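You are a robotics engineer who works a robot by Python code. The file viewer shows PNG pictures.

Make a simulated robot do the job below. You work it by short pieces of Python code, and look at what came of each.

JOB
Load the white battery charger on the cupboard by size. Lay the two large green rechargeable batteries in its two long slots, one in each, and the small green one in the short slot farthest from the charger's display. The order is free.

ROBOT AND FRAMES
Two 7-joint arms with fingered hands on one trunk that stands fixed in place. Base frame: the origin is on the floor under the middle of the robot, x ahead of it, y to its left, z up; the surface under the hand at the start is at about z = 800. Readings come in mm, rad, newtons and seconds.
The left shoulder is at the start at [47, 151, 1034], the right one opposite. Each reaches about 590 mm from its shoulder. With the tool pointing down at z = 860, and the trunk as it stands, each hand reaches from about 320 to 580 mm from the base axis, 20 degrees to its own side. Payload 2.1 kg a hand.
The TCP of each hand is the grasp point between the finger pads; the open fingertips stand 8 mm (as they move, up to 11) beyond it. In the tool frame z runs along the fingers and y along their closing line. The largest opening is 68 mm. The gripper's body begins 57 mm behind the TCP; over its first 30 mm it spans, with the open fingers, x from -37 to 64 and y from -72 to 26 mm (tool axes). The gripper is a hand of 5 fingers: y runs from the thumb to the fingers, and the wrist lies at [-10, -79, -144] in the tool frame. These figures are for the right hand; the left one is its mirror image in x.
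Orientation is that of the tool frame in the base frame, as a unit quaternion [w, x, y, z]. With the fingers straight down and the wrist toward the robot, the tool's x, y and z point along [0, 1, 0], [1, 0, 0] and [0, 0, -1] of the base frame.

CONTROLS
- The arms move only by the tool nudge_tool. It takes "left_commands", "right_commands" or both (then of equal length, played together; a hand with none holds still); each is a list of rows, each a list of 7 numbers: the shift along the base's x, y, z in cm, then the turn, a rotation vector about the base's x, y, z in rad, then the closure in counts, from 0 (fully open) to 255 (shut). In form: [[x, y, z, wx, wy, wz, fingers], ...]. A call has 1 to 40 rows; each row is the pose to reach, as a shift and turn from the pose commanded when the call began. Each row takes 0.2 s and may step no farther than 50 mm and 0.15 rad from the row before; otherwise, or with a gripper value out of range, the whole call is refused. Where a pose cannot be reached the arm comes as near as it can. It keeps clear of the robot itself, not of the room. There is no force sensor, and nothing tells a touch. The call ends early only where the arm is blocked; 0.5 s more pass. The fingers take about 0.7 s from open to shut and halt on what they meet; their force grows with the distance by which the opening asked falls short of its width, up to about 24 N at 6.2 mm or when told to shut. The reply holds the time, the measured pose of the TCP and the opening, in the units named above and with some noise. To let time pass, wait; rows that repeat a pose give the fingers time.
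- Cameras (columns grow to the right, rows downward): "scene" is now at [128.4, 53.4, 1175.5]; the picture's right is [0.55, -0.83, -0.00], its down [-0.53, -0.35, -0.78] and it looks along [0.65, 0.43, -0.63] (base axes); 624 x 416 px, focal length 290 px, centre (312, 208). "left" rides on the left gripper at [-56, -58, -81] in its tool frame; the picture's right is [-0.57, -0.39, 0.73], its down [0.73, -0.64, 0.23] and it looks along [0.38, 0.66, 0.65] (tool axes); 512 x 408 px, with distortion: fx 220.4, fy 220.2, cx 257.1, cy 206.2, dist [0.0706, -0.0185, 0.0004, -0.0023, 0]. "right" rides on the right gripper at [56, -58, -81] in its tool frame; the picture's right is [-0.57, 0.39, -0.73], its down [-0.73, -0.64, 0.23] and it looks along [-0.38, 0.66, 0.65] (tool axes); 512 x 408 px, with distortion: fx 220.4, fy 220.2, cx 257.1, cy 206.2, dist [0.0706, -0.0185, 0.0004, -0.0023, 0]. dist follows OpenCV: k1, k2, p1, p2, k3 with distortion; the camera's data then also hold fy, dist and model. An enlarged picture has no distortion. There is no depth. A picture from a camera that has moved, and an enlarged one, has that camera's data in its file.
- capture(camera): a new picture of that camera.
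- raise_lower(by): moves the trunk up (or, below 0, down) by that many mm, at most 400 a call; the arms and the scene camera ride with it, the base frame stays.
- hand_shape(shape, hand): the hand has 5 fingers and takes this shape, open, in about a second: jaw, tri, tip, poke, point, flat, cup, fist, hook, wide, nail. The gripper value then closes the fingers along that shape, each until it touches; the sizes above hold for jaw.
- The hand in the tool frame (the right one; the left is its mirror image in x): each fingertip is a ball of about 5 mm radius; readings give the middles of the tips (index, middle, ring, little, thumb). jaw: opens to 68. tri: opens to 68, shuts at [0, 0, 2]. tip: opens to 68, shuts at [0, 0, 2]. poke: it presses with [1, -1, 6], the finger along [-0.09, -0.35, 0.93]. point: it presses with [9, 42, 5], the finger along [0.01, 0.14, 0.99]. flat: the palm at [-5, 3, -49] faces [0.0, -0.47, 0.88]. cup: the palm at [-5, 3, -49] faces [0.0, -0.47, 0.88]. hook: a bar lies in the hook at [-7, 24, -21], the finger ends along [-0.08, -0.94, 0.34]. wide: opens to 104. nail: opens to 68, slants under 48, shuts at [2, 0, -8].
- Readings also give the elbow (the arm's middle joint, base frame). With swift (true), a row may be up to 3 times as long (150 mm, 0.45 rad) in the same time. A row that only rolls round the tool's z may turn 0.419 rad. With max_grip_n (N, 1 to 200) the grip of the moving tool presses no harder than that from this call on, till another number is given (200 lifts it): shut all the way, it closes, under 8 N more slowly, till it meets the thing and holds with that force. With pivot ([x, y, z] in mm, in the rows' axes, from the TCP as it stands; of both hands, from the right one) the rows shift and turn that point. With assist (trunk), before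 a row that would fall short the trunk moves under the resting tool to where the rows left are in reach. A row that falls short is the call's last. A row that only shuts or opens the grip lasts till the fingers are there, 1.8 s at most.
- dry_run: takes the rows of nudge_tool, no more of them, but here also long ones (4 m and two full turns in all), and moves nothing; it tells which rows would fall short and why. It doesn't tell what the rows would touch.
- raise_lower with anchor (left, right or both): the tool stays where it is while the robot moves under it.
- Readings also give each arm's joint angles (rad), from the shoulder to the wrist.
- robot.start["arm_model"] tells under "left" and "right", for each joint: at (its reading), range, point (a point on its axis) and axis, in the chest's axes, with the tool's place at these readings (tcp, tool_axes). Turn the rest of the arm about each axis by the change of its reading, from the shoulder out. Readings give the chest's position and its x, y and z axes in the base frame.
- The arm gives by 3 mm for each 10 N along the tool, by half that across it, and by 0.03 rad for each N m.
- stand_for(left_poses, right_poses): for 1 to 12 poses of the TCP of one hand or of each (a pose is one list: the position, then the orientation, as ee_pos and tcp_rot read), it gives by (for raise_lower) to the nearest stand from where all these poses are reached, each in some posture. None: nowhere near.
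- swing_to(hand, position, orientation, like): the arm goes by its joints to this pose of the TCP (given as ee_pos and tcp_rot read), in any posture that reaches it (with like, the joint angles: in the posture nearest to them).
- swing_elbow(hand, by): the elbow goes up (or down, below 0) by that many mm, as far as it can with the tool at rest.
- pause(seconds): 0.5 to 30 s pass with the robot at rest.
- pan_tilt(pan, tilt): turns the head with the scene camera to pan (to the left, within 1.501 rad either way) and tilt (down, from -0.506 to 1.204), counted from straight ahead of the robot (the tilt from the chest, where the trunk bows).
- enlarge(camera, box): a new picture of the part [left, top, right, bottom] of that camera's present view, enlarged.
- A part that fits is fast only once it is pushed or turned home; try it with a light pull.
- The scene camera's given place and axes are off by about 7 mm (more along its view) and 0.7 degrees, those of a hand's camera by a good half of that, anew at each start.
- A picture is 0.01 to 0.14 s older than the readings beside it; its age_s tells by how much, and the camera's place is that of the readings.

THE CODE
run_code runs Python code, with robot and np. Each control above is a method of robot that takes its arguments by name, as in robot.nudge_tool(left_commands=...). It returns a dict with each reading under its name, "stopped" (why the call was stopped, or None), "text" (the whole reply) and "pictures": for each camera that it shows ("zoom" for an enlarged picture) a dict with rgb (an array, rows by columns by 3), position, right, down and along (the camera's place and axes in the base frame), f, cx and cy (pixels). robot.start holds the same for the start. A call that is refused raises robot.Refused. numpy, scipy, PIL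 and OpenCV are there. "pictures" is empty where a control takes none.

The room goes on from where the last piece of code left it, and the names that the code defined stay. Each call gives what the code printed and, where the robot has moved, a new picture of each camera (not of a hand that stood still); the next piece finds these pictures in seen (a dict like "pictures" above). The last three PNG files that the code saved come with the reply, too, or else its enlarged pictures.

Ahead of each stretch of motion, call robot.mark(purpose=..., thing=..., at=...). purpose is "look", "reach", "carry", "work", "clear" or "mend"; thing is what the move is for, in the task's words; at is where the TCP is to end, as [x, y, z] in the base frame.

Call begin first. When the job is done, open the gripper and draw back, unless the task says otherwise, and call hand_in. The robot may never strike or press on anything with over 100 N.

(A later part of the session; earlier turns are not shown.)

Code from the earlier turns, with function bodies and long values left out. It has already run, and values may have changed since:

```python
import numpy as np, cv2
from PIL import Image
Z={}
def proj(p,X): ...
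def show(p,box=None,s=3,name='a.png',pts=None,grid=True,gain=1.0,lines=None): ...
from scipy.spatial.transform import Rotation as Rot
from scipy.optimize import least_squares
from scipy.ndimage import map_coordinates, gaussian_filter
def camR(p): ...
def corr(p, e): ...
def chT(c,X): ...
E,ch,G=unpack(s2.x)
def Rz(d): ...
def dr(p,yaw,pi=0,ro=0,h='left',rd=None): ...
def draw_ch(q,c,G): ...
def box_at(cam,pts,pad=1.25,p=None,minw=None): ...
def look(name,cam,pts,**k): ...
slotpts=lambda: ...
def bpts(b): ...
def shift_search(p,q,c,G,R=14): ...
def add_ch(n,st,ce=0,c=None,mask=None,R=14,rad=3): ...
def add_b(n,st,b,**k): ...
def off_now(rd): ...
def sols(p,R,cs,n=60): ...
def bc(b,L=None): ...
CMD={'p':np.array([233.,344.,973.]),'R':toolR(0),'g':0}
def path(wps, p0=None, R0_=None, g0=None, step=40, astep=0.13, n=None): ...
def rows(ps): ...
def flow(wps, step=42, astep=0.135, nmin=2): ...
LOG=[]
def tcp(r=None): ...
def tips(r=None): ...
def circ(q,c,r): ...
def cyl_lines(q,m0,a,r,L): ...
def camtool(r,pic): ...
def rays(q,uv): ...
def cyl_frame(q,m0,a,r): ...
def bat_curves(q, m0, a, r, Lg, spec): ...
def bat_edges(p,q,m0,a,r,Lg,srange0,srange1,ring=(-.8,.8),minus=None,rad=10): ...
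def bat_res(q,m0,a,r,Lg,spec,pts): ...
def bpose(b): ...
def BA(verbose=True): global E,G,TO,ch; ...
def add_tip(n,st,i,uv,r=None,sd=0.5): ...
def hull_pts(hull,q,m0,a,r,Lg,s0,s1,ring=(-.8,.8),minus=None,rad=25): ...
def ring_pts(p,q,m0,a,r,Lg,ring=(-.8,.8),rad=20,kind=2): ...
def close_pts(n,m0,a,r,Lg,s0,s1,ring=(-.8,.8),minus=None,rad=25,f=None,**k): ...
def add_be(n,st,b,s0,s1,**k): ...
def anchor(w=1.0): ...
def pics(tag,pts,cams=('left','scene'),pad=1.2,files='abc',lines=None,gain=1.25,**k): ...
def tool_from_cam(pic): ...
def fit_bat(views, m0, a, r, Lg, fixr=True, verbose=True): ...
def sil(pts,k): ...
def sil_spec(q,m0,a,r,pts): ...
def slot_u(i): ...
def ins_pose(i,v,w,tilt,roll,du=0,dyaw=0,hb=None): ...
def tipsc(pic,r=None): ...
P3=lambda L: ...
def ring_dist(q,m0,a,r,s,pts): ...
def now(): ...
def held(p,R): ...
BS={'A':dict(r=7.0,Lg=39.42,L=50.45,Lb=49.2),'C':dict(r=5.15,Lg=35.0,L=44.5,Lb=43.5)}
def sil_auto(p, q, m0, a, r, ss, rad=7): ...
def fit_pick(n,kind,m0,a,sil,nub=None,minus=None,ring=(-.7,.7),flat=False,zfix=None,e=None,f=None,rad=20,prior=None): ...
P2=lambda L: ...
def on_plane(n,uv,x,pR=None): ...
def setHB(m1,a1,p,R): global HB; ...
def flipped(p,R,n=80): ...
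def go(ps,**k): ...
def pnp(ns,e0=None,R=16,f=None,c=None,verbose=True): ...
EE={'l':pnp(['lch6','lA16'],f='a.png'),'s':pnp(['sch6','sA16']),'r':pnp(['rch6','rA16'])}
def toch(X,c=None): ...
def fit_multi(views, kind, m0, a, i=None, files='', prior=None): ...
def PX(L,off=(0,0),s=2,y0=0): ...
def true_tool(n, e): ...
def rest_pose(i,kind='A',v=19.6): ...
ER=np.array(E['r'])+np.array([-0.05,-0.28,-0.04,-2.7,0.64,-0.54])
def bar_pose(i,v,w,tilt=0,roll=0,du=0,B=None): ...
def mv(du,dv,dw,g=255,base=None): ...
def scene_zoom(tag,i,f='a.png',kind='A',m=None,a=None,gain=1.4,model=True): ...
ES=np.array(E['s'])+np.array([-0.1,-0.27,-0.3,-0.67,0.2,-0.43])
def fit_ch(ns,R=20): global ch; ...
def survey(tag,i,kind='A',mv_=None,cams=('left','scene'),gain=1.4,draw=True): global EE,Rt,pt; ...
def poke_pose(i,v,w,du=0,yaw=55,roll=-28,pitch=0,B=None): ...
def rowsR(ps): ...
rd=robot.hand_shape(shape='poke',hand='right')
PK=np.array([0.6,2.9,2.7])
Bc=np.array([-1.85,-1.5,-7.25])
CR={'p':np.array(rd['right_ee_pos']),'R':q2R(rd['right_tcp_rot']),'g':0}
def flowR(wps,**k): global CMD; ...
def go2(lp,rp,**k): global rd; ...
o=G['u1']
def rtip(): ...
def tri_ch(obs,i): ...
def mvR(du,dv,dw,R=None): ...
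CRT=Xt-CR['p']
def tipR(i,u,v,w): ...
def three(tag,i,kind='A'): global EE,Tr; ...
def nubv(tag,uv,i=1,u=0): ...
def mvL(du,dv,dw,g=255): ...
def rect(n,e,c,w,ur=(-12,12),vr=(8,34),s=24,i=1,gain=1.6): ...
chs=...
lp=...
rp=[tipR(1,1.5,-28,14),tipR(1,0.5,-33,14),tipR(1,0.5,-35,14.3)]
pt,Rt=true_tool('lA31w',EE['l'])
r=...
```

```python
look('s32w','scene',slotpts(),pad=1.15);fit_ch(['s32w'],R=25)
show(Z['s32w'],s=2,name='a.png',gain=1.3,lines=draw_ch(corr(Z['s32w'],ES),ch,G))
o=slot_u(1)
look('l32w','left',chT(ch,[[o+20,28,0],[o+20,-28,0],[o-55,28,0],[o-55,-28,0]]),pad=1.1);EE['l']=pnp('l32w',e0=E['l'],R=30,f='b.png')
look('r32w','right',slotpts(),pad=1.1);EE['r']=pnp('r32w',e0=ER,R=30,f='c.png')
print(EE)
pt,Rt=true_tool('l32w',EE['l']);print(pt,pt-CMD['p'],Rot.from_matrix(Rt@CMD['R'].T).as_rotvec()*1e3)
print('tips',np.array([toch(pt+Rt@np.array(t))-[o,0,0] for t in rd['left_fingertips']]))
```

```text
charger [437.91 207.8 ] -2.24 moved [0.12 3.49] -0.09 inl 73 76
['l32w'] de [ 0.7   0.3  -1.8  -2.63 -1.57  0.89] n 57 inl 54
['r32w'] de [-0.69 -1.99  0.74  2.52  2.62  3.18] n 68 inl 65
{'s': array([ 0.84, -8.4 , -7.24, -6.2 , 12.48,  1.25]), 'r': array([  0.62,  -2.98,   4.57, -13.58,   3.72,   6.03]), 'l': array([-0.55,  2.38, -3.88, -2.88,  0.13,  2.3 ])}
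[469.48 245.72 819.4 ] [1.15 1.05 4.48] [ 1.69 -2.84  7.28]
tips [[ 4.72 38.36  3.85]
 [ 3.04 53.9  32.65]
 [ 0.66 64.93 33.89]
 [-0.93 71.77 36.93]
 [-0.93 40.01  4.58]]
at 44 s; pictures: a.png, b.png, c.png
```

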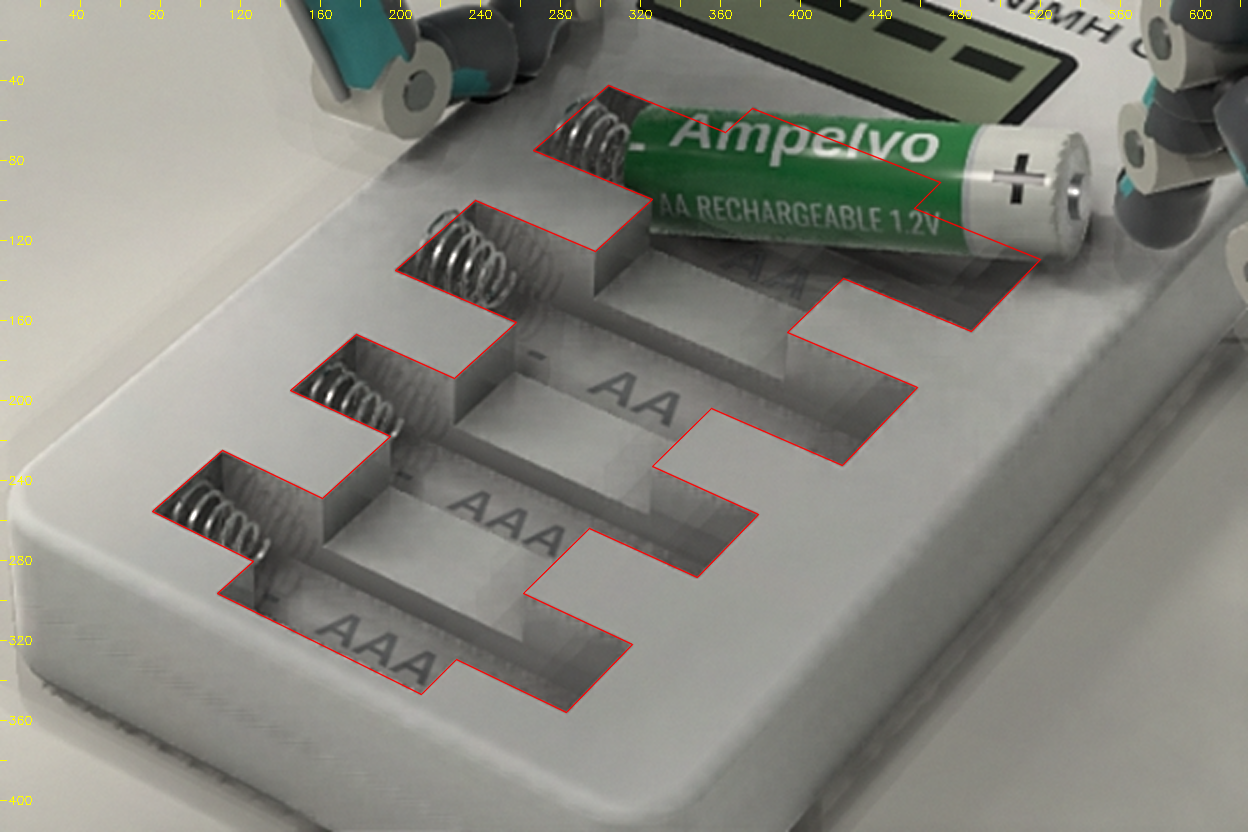

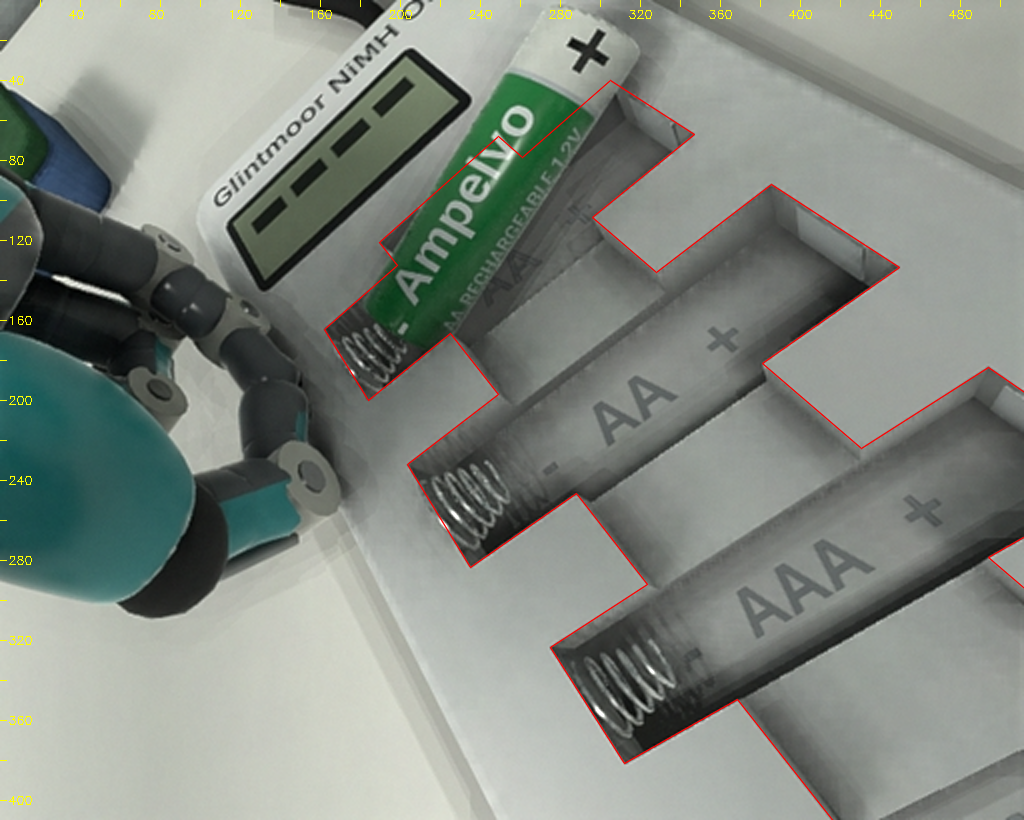

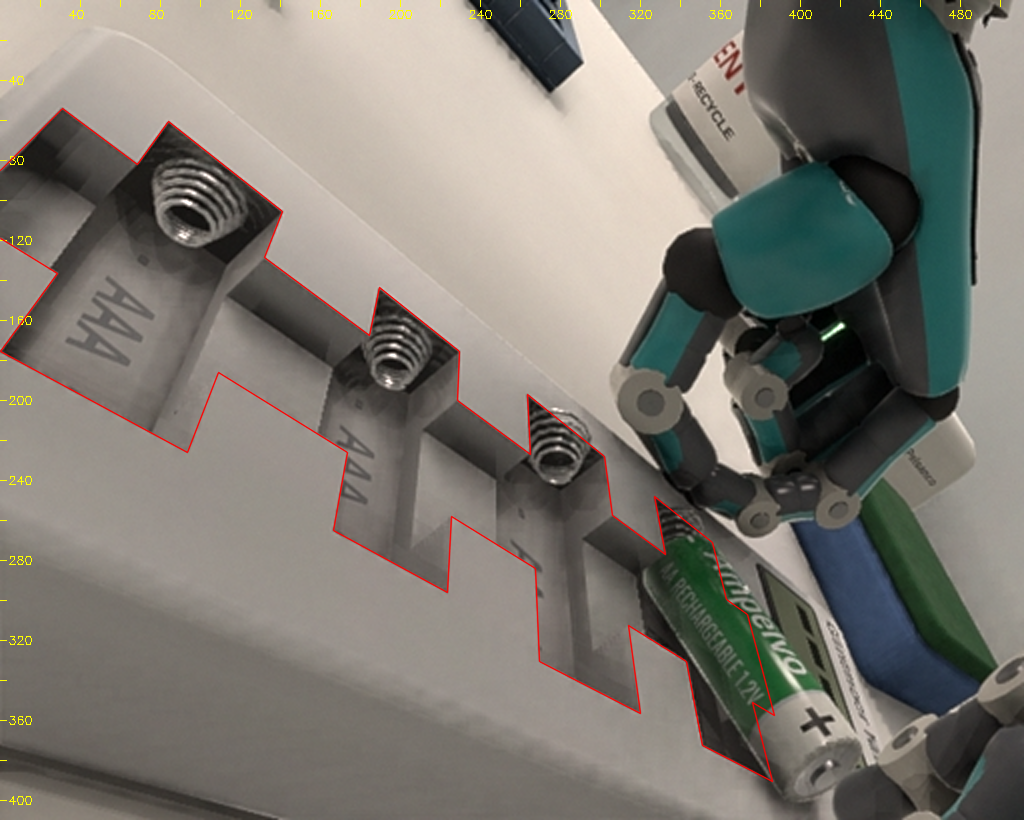

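```python
pts=chT(ch,[[o+16,22,0],[o+16,-42,18],[o-9,22,0],[o-9,-42,0]])
for cam,f in zip(('scene','left','right'),'abc'):
    n=cam[0]+'32b';look(n,cam,pts,pad=1.03,minw=45);show(Z[n],s=2,name=f+'.png',gain=1.4)
```

```text
at 44 s; pictures: a.png, b.png, c.png
```

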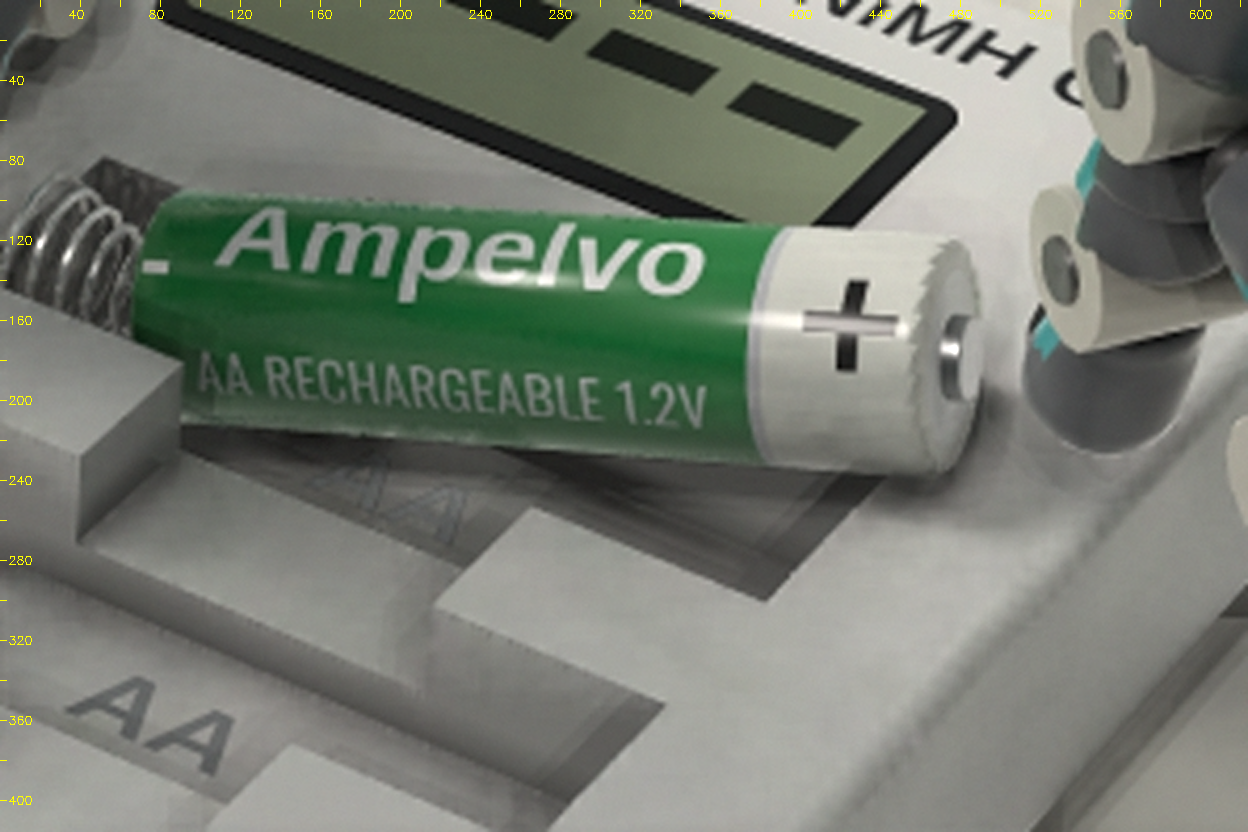

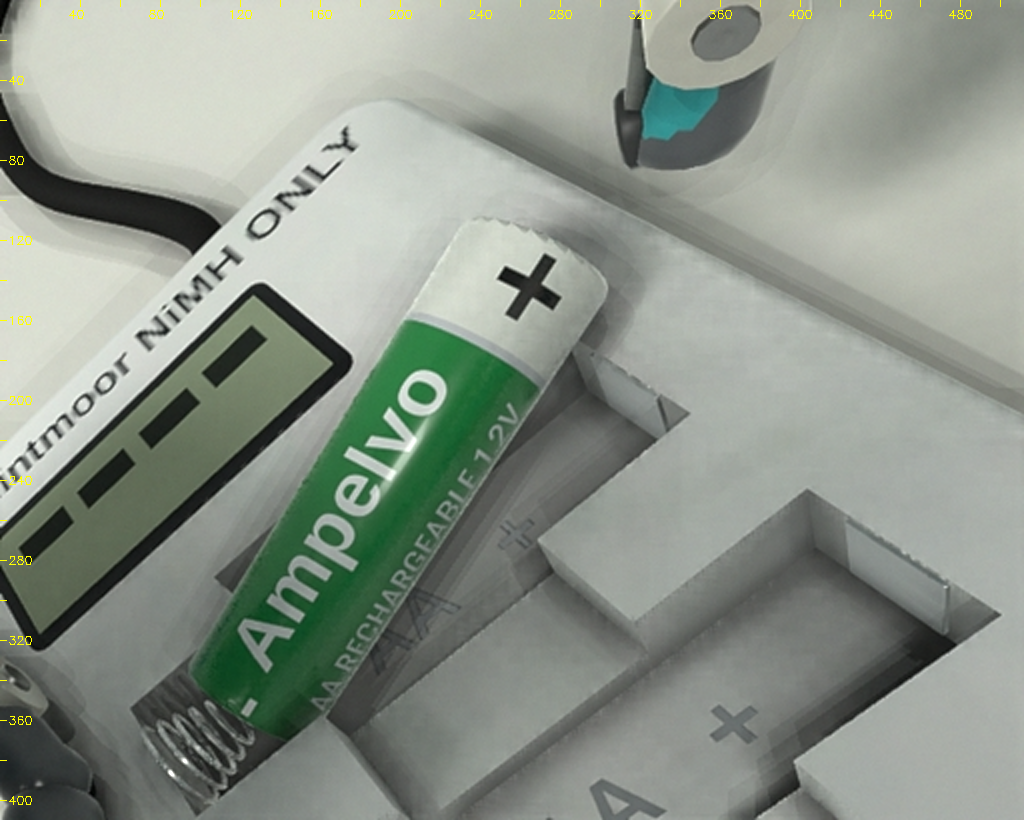

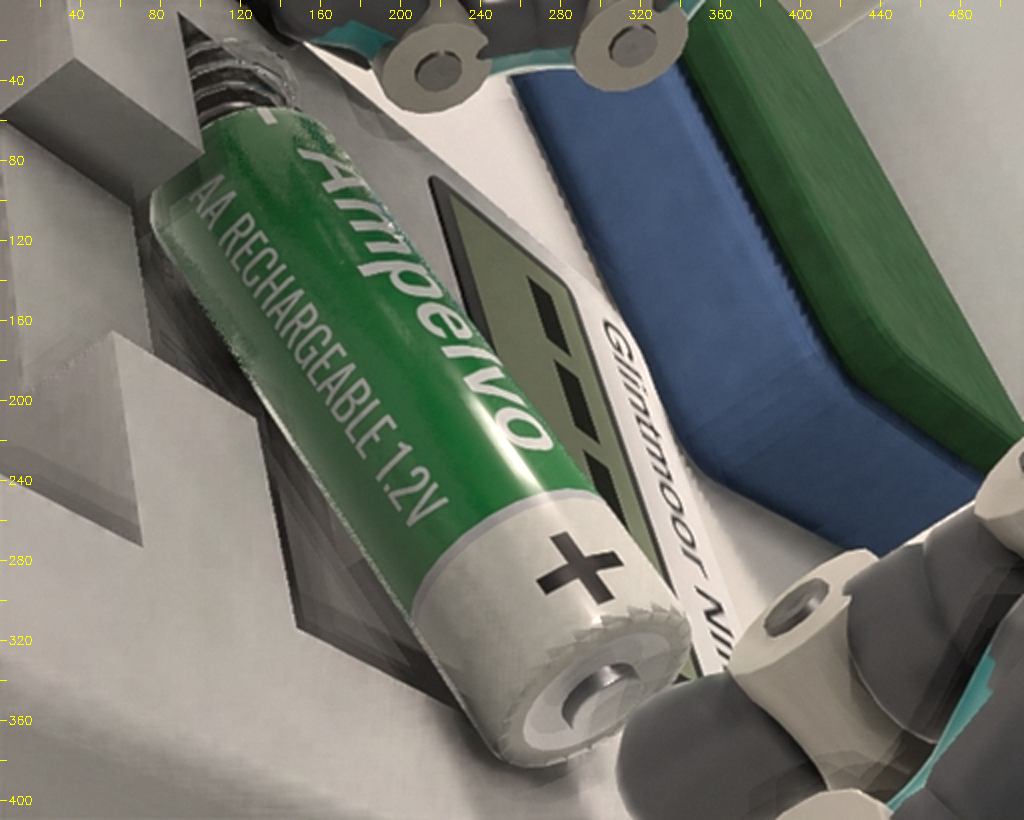

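```python
m0,a0=rest_pose(1,'A',17.6)
h=lambda L:[(x/2,y/2) for x,y in L]
views=[dict(n='s32b',e=ES,sil=h([(220,195),(500,209),(760,225),(220,427),(500,447),(740,462)]),nub=np.array([971,357])/2,ring=(-.7,.7)),
       dict(n='l32b',e=EE['l'],sil=h([(200,645),(300,487),(400,325),(340,700),(440,545),(535,398)]),ring=(-.7,.7)),
       dict(n='r32b',e=EE['r'],sil=h([(340,145),(470,325),(590,487),(190,290),(300,455),(405,610)]),nub=np.array([611,704])/2,ring=(-.7,.7))]
a0=Rz(7)@a0
mA,aA=fit_multi(views,'A',m0,a0,i=1,files='abc')
# fingertip ball centre of the right poke finger
Xt=tri_ch([('s32b',(1108/2,372/2)),('l32b',(700/2,105/2)),('r32b',(715/2,770/2))],1)
print(toch(CR['p']+CRT)-[o,0,0])
```

```text
res max 3.9 rms 1.0 sd [0.14 0.07 0.08] [0.54 0.36]
slot 1 minus [ 0.15 17.84 -2.97] plus [ 10.55 -29.61   7.52] tilt 12.2 yaw 12.4
[  4.21 -41.35  15.27] [0.13 0.31 0.31]
[  2.96 -42.27  14.3 ]
at 44 s; pictures: a.png, b.png, c.png
```

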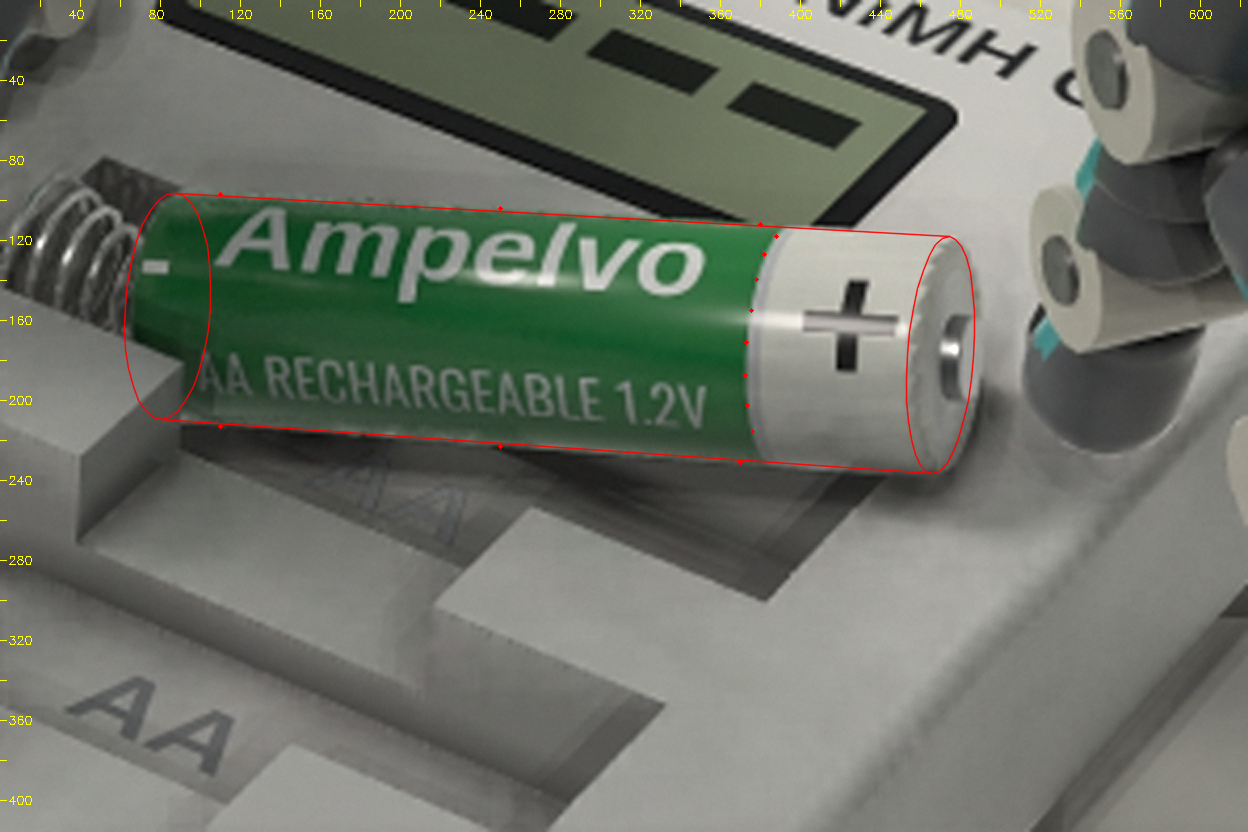

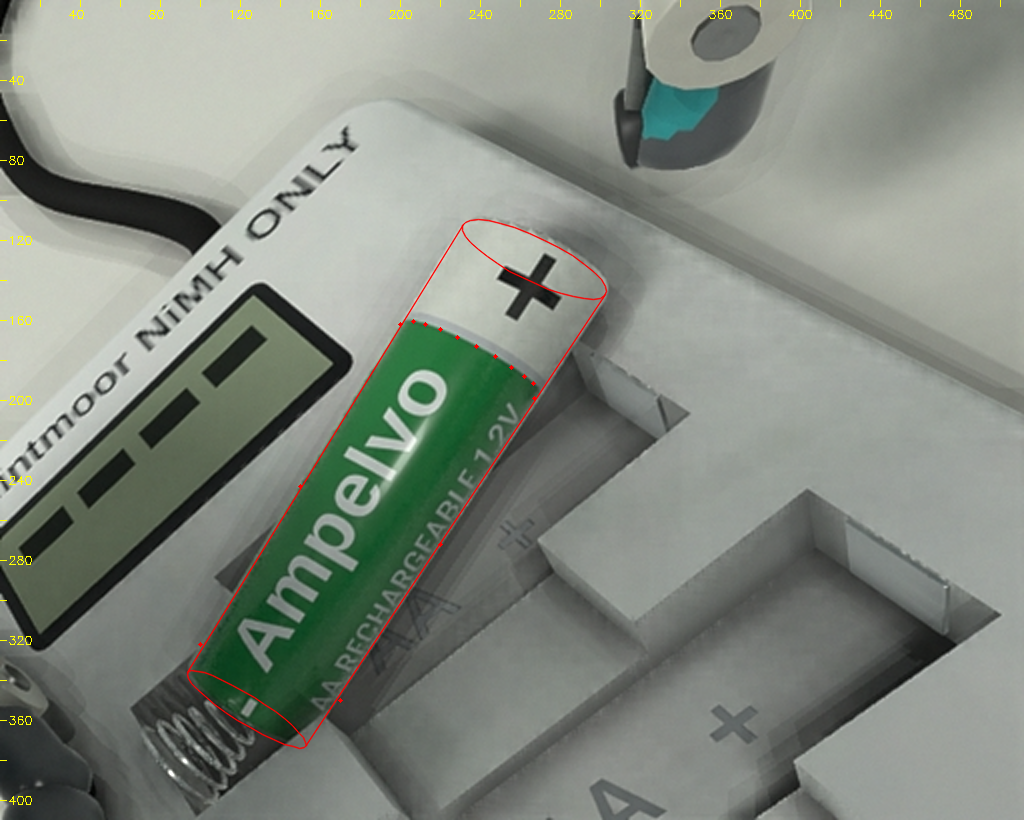

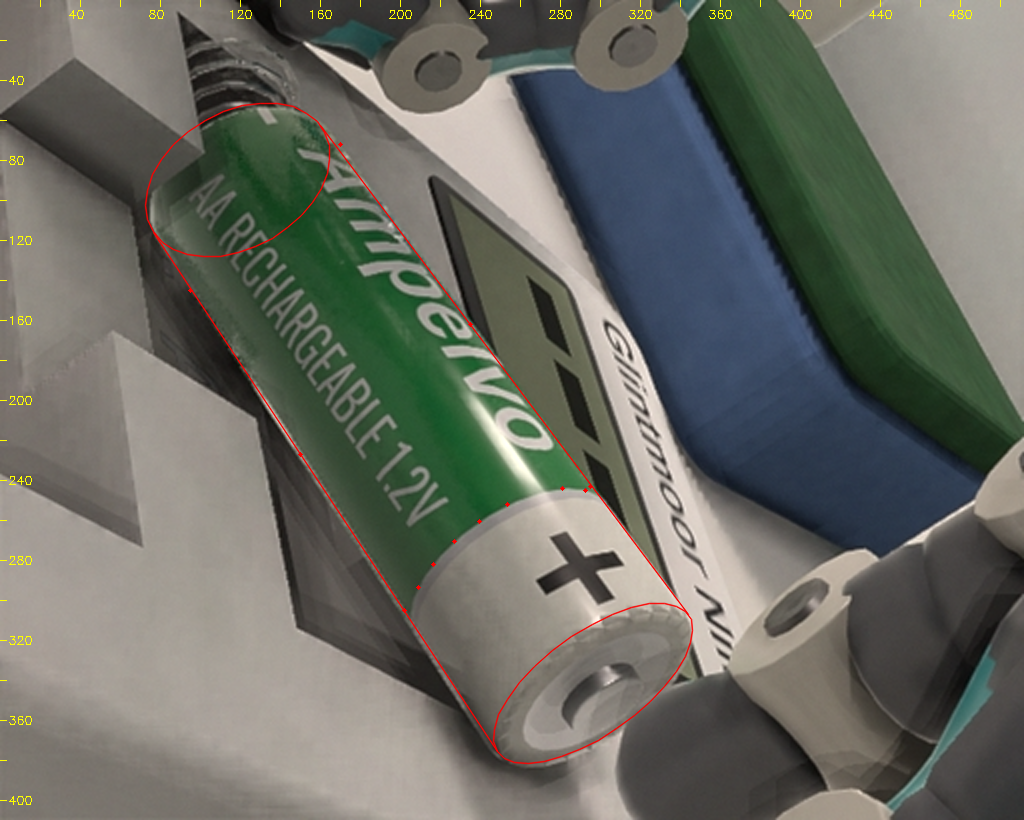

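```python
CRT=Xt-CR['p'];print(CRT)
wp=[(10.6,-37.2,14.9),(10.2,-33.2,14.7),(9.3,-30.6,14.7),(6.0,-29.0,14.7),(3.2,-28.2,14.7),(2.0,-27.8,14.7)]
rp=[tipR(1,*w) for w in wp]
robot.mark(purpose='mend',thing='large green battery in the long slot by the display',at=list(map(float,rp[-1][0])))
go2(None,rp)
three('A33',1)
```

```text
[-2.62  0.21  1.07]
stopped None t 45.9 rows 6
right [465.9, 175.6, 839.0] err [-1.97 -3.1   1.47] rot [-0.66  0.4   1.86] open 0.3 tips [2.1, -1.8, 0.9] [4.6, -2.2, -27.5] q [2.053, -0.147, -2.213, 1.021, -2.386, -0.101, -1.719] elbow [267.7, -101.1, 981.8]
charger [437.95 207.84] -2.25 moved [0.04 0.04] -0.01 inl 72 73
['lA33w'] de [ 0.15 -0.14  0.07 -1.64 -1.7   0.74] n 51 inl 49
['rA33w'] de [ 0.69  1.4  -1.25  3.67  1.69  1.2 ] n 67 inl 65
right tip (commanded) [  1.97 -27.83  14.7 ]
at 46 s; pictures: scene, right, a.png, b.png, c.png
```

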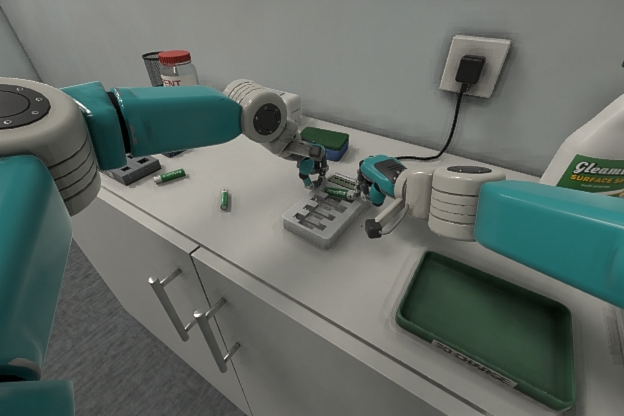

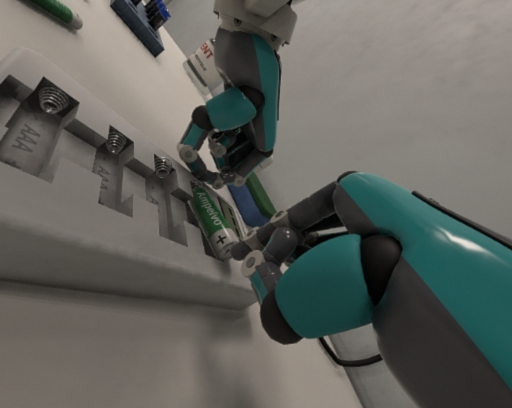

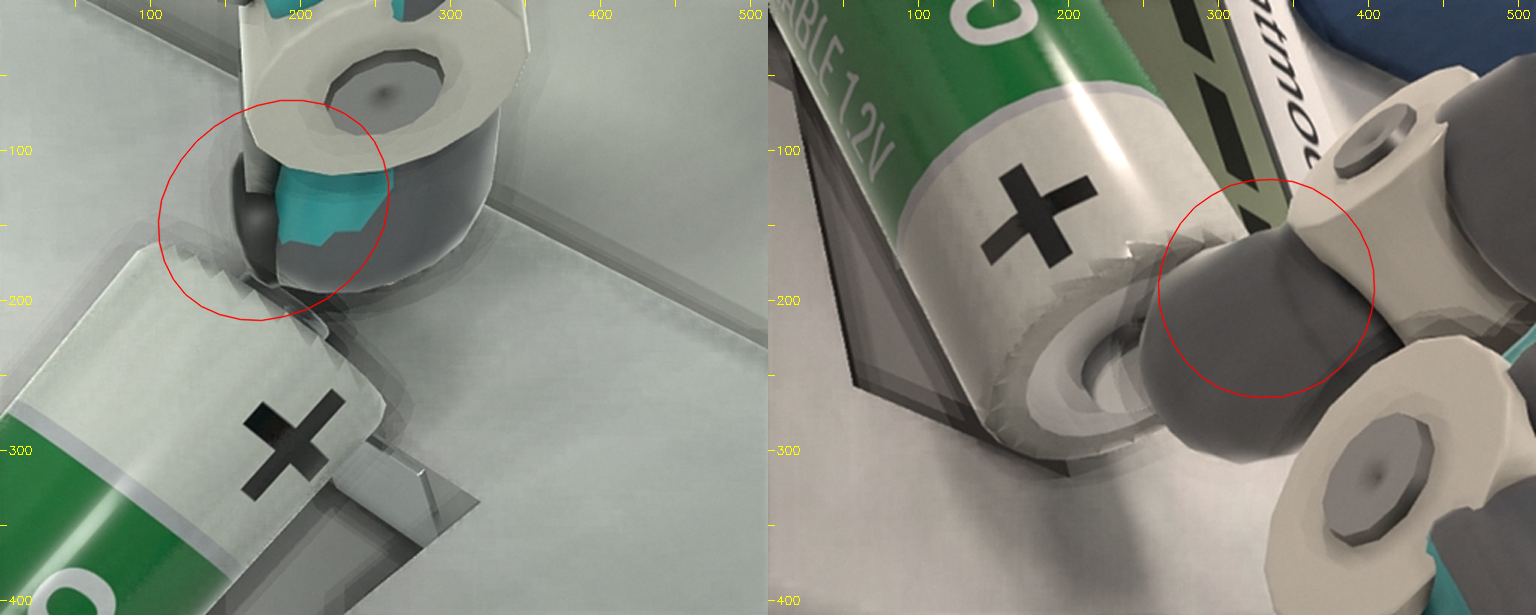

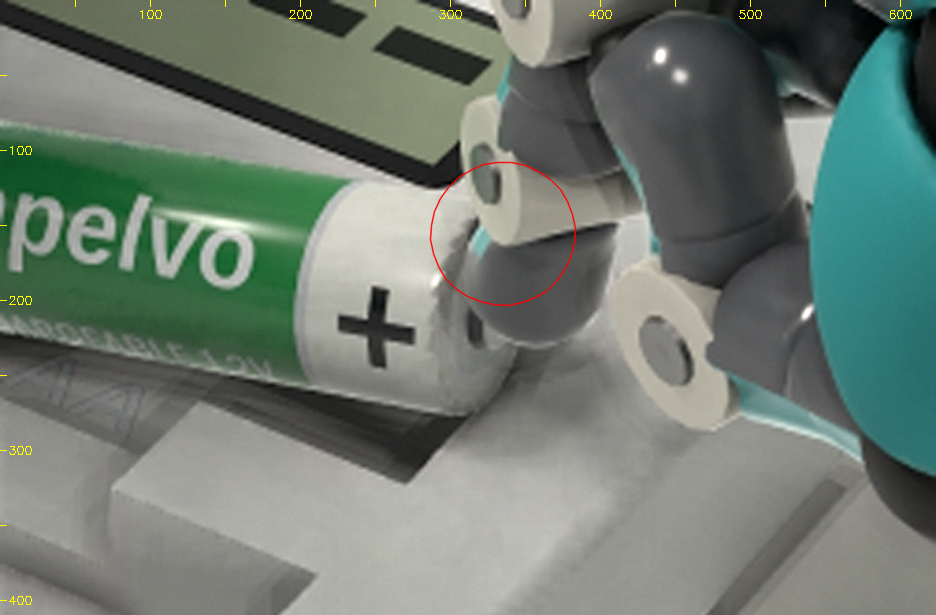

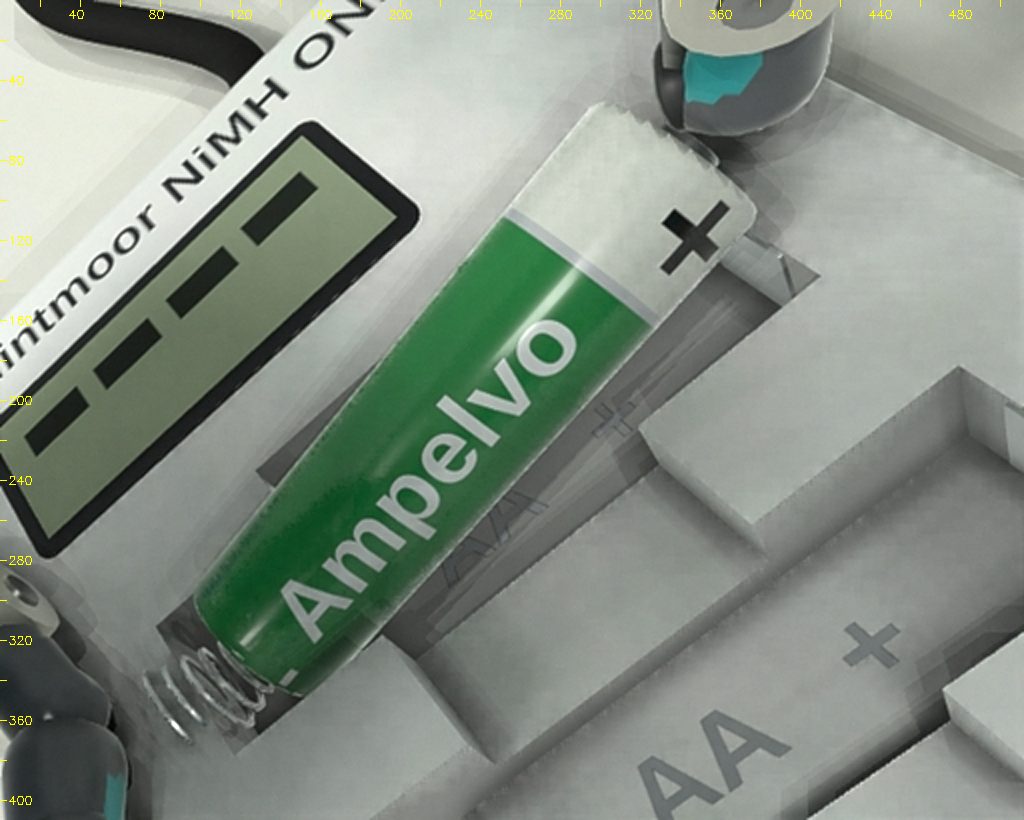

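```python
def green(n):
    im=gaussian_filter(Z[n]['rgb'].astype(np.float32),(0.8,0.8,0));return (im[...,1]-0.5*(im[...,0]+im[...,2]))/(im.sum(2)/3+15)
def sil_auto(n,q,m,a,b,rad,wmin=0.4):
    g=green(n);S=np.array([(k,s) for k in (0,1) for s in np.linspace(3,b['Lg']-1.5,12)]);M,N=bat_curves(q,m,a,b['r'],b['Lg'],S);out=[];sp=[]
    a_,e1,e2,hh=cyl_frame(q,m,a,b['r']);ss=np.arange(-rad,rad,.25)
    for (k,s),p,nn in zip(S,M,N):
        cpx=proj(q,m+a*s)[0]
        if nn@(p-cpx)<0: nn=-nn
        Xs=[m+a*s+b['r']*(np.cos(hh)*e1+sg*np.sin(hh)*e2) for sg in (1,-1)];X=min(Xs,key=lambda X:np.linalg.norm(proj(q,X)[0]-p))
        if wmin is not None and toch(X)[2]<wmin: continue
        P_=p+ss[:,None]*nn-.5
        if P_.min()<1 or P_[:,0].max()>g.shape[1]-2 or P_[:,1].max()>g.shape[0]-2: continue
        pr=map_coordinates(g,[P_[:,1],P_[:,0]],order=1);top=np.percentile(pr,92)
        if top<0.2 or pr[-1]>0.1: continue
        j=np.nonzero(pr>max(0.08,0.3*top))[0][-1];out.append(p+nn*ss[j]);sp.append((k,s))
    return np.array(sp).reshape(-1,2),np.array(out).reshape(-1,2)
def auto_bat(ns,kind,m0,a,i=None,files='',wmin=0.4,prior=None,rads=(30,14,7),es=None):
    b=BS[kind];r=b['r'];e1=np.cross(a,[0,0,1.]);e1/=np.linalg.norm(e1);e2=np.cross(e1,a);m,a2=m0,a;x=np.zeros(5)
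    def un(x):
        a2=a+x[3]*e1+x[4]*e2;a2/=np.linalg.norm(a2);return m0+a*25+x[:3]-a2*25,a2
    Q=[corr(Z[n],(es or EE)[n[0]]) for n in ns]
    for rad in rads:
        D=[]
        for n,q in zip(ns,Q):
            s1,p1=sil_auto(n,q,m,a2,b,rad,wmin);s2,p2=ring_pts(Z[n],q,m,a2,r,b['Lg'],(-.6,.6),rad*1.3)
            D.append((np.r_[s1,s2.reshape(-1,2)],np.r_[p1,p2]))
        def F_(x):
            m,a2=un(x);o=[x[:3]/8,x[3:]/0.2]
            for q,(s1,p1) in zip(Q,D):
                if len(s1): o.append(bat_res(q,m,a2,r,b['Lg'],s1,p1)*((m+a2*30-q['position'])@q['along'])/q['f']/0.15)
            if prior is not None:o.append(prior(m,a2))
            return np.concatenate(o)
        s=least_squares(F_,x,loss='soft_l1' if rad==rads[0] else 'cauchy');x=s.x;m,a2=un(x)
    print('n',[len(d[0]) for d in D],'inl',int((np.abs(s.fun[5:])<2).sum()))
    if i:
        o=np.array([slot_u(i),0,0]);A,B=toch(m)-o,toch(m+a2*b['L'])-o;d=B-A
        print('slot',i,'minus',A,'nub',B,'tilt',np.degrees(np.arcsin(a2[2])).round(1),'yaw',np.degrees(np.arctan2(d[0],-d[1])).round(1))
    ims=[]
    for n,q,(s1,p1) in zip(ns,Q,D): show(Z[n],s=1.25,name='/tmp/t.png',gain=1.4,lines=cyl_lines(q,m,a2,r,b['Lb']),pts=p1-.5,grid=False);ims.append(np.array(Image.open('/tmp/t.png'))[:510])
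    if files: Image.fromarray(np.concatenate(ims,1)).save(files[0]+'.png')
    return m,a2
def batshot(tag,i,kind,m0,a0,cams=('scene','left','right'),f='a',**k):
    o=slot_u(i);hl=BS[kind]['L']/2+2.6;pts=chT(ch,[[o+11,hl+5,0],[o+11,-hl-9,17],[o-9,hl+5,0],[o-9,-hl-9,0]]);ns=[]
    for cam in cams: n=cam[0]+tag+'b';look(n,cam,pts,pad=1.03,minw=45);ns.append(n)
    return auto_bat(ns,kind,m0,a0,i,f,**k)
m0,a0=rest_pose(1,'A',20);a0=Rz(3)@a0
mA,aA=batshot('A33',1,'A',m0,a0)
Xt=tri_ch([('sA33t',(540/1.5,275/1.5)),('lA33t',(372/1.5,178/1.5)),('rA33t',((1245-768)/1.5,355/1.5))],1)
```

```text
n [21, 22, 17] inl 59
slot 1 minus [ 1.58 21.29 -3.08] nub [  3.   -27.21   7.67] tilt 12.5 yaw 1.7
[  0.23 -31.4   13.82] [0.2  0.1  0.29]
at 46 s; pictures: t.png
```

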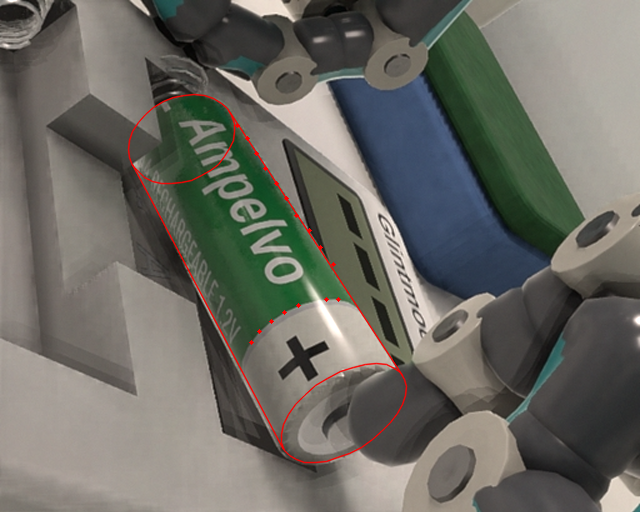

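```python
wp=[(0.5,-25.8,14.6),(-0.3,-24.6,13.4),(-0.4,-24.4,10.6),(-0.4,-24.4,8.0)]
rp=[tipR(1,*w) for w in wp]
robot.mark(purpose='work',thing='large green battery in the long slot by the display',at=list(map(float,rp[-1][0])))
go2(None,rp)
three('A34',1)
```

```text
stopped None t 47.3 rows 4
right [464.7, 179.1, 833.1] err [-0.94 -3.12  2.27] rot [-0.66  0.4   1.86] open 0.3 tips [2.1, -1.8, 0.9] [4.6, -2.2, -27.5] q [2.021, -0.147, -2.185, 1.023, -2.396, -0.075, -1.747] elbow [269.3, -97.9, 972.1]
charger [438.69 209.67] -1.74 moved [0.75 1.83] 0.51 inl 33 43
['lA34w'] de [  2.31  -1.55   0.77 -18.7  -28.3   17.39] n 58 inl 57
['rA34w'] de [-1.46  3.56  3.48 25.04 12.19 25.39] n 70 inl 69
right tip (commanded) [ -1.31 -26.48   8.  ]
at 47 s; pictures: scene, right, a.png, b.png, c.png
```

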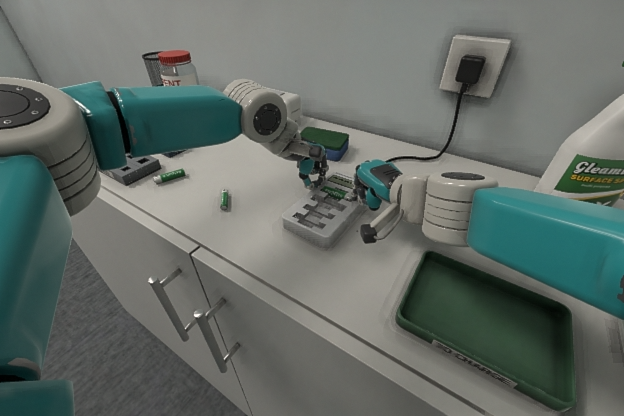

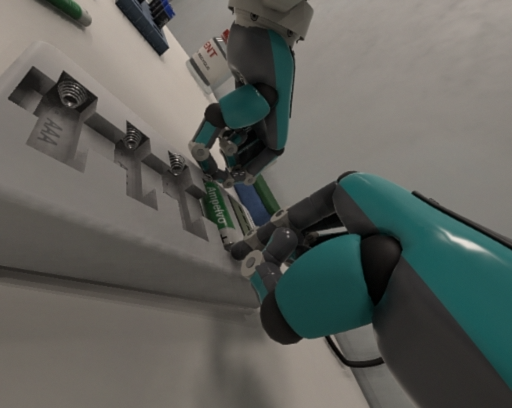

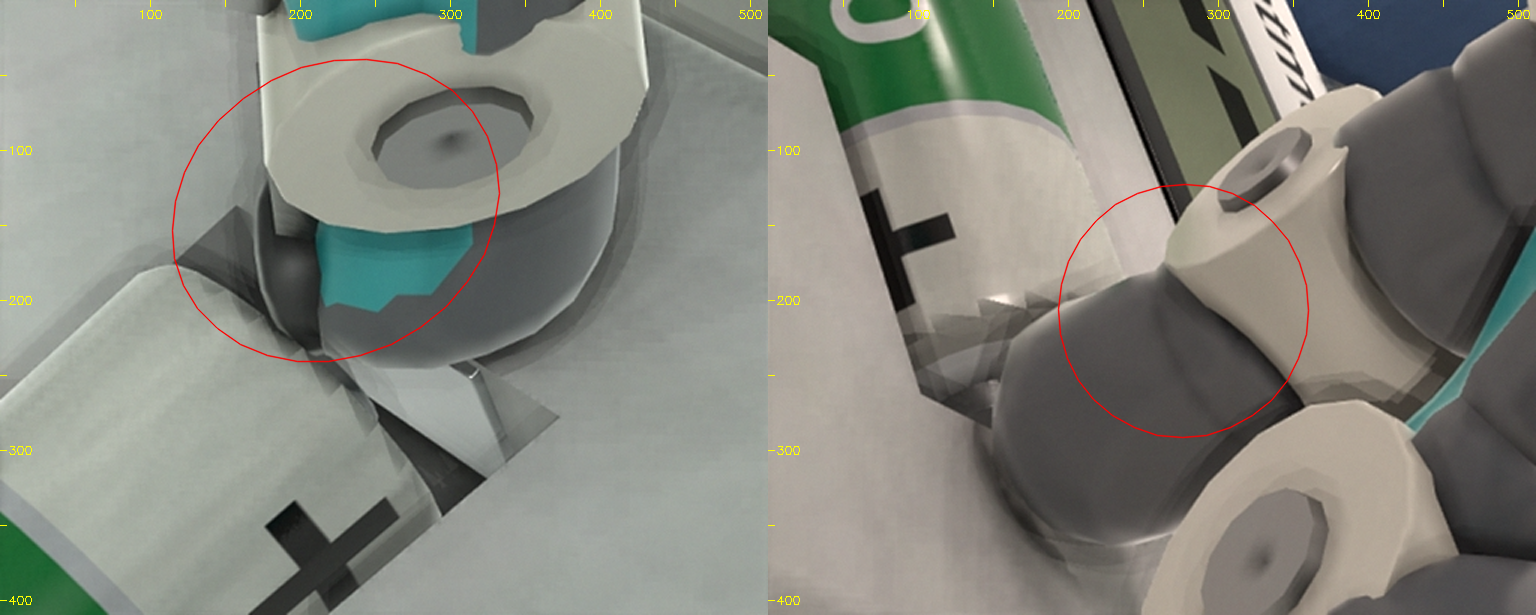

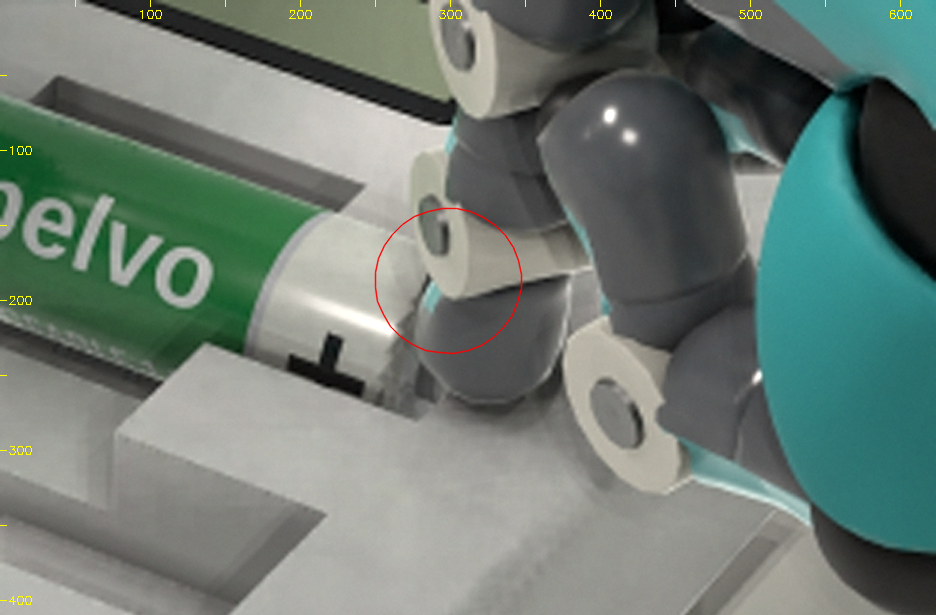

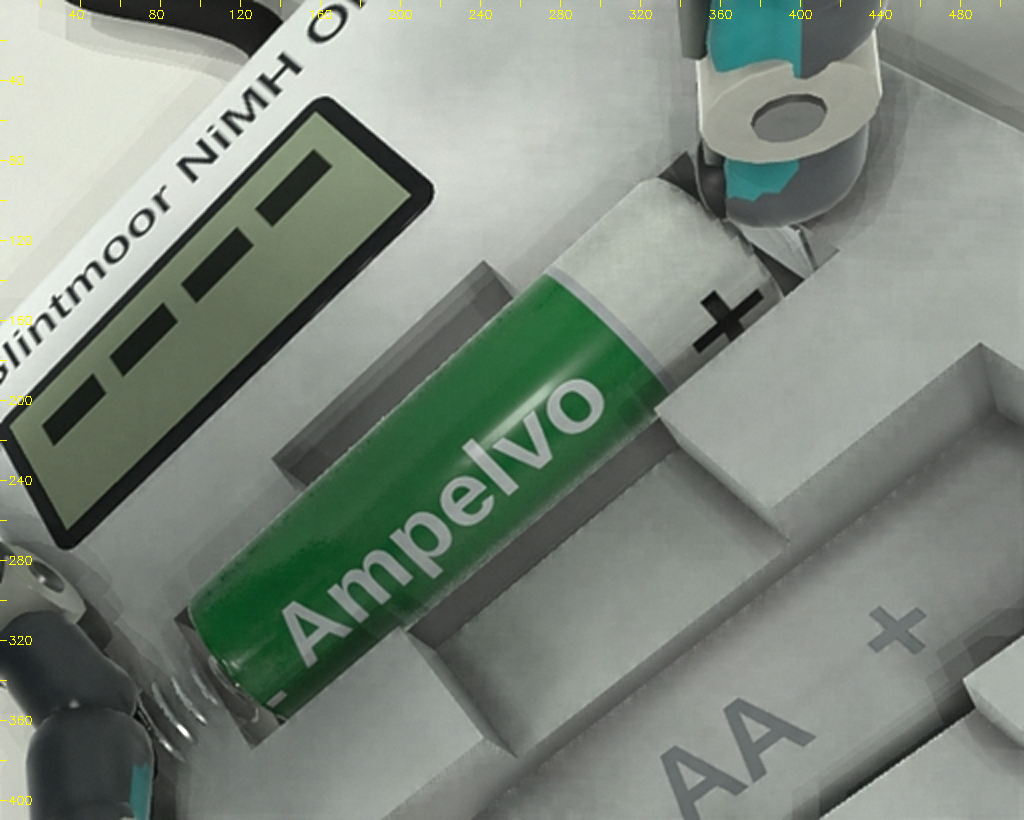

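```python
def auto_bat(ns,kind,m0,a,i=None,files='',wmin=0.4,prior=None,rads=(30,14,7),es=None):
    b=BS[kind];r=b['r'];e1=np.cross(a,[0,0,1.]);e1/=np.linalg.norm(e1);e2=np.cross(e1,a);m,a2=m0,a;x=np.zeros(5)
    def un(x):
        a2=a+x[3]*e1+x[4]*e2;a2/=np.linalg.norm(a2);return m0+a*25+x[:3]-a2*25,a2
    Q=[corr(Z[n],(es or EE)[n[0]]) for n in ns]
    for rad in rads:
        D=[]
        for n,q in zip(ns,Q):
            s1,p1=sil_auto(n,q,m,a2,b,rad,wmin);s2,p2=ring_pts(Z[n],q,m,a2,r,b['Lg'],(-.6,.6),rad*1.3)
            if wmin is not None and len(s2):
                a_,f1,f2,hh=cyl_frame(q,m,a2,r);kp=np.array([toch(m+a2*b['Lg']+r*(np.cos(t*hh)*f1+np.sin(t*hh)*f2))[2]>wmin for t in s2[:,1]]);s2,p2=s2[kp],p2[kp]
            D.append((np.r_[s1,s2.reshape(-1,2)],np.r_[p1,p2]))
        def F_(x):
            m,a2=un(x);o=[x[:3]/8,x[3:]/0.2]
            for q,(s1,p1) in zip(Q,D):
                if len(s1): o.append(bat_res(q,m,a2,r,b['Lg'],s1,p1)*((m+a2*30-q['position'])@q['along'])/q['f']/0.15)
            if prior is not None:o.append(prior(m,a2))
            return np.concatenate(o)
        s=least_squares(F_,x,loss='soft_l1' if rad==rads[0] else 'cauchy');x=s.x;m,a2=un(x)
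    print('n',[len(d[0]) for d in D],'inl',int((np.abs(s.fun[5:])<2).sum()),'sd',np.sqrt(np.diag(np.linalg.inv(s.jac.T@s.jac)))[:3])
    if i:
        o=np.array([slot_u(i),0,0]);A,B=toch(m)-o,toch(m+a2*b['L'])-o;d=B-A
        print('slot',i,'minus',A,'nub',B,'tilt',np.degrees(np.arcsin(a2[2])).round(1),'yaw',np.degrees(np.arctan2(d[0],-d[1])).round(1))
    for n,q,(s1,p1),f in zip(ns,Q,D,files): show(Z[n],s=1.5,name=f+'.png',gain=1.4,lines=cyl_lines(q,m,a2,r,b['Lb']),pts=p1-.5,grid=False)
    return m,a2
def batshot(tag,i,kind,m0,a0,cams=('scene','left','right'),f='abc',**k):
    o=slot_u(i);hl=BS[kind]['L']/2+2.6;pts=chT(ch,[[o+11,hl+5,0],[o+11,-hl-9,17],[o-9,hl+5,0],[o-9,-hl-9,0]]);ns=[]
    for cam in cams: n=cam[0]+tag+'b';look(n,cam,pts,pad=1.03,minw=45);ns.append(n)
    return auto_bat(ns,kind,m0,a0,i,f,**k)
def pnp_free(n,e0,R=20,f=None):
    # like pnp, with a weak prior (for a tilted charger)
    e=np.array(e0,float)
    for _ in range(3): e=pnp(n,e0=e,R=R if _==0 else 4,verbose=_==2,f=f if _==2 else None)
    return e
es={'s':pnp_free('sA34w',ES),'l':pnp_free('lA34w',EE['l']),'r':pnp_free('rA34w',EE['r'])}
for c,e0 in (('s',ES),('l',E['l']),('r',ER)):
    n=c+'A34w';print(c,'charger rot (base axes, deg)',np.degrees(Rot.from_matrix(camR(corr(Z[n],e0))@camR(corr(Z[n],es[c])).T).as_rotvec()))
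m0=chT(ch,[o,23.5,-2.9])[0];a0=Rz(np.degrees(ch[3]))@np.array([0,-1,0.02]);a0/=np.linalg.norm(a0)
mA,aA=batshot('A34',1,'A',m0,a0,es=es,wmin=-0.5)
```

```text
['sA34w'] de [ 0.    0.02  0.02  0.06 -0.    0.01] n 75 inl 74
['lA34w'] de [ 0.   -0.   -0.   -0.02 -0.03  0.02] n 58 inl 57
['rA34w'] de [-0.  0.  0.  0.  0.  0.] n 70 inl 68
s charger rot (base axes, deg) [-2.33  0.1  -0.62]
l charger rot (base axes, deg) [-2.44  0.06 -0.71]
r charger rot (base axes, deg) [-2.57  0.29 -0.63]
n [18, 20, 15] inl 53 sd [0.09 0.07 0.07]
slot 1 minus [ 1.59 24.96 -3.02] nub [  0.96 -24.73  -2.01] tilt 1.2 yaw -0.7
at 47 s; pictures: a.png, b.png, c.png
```

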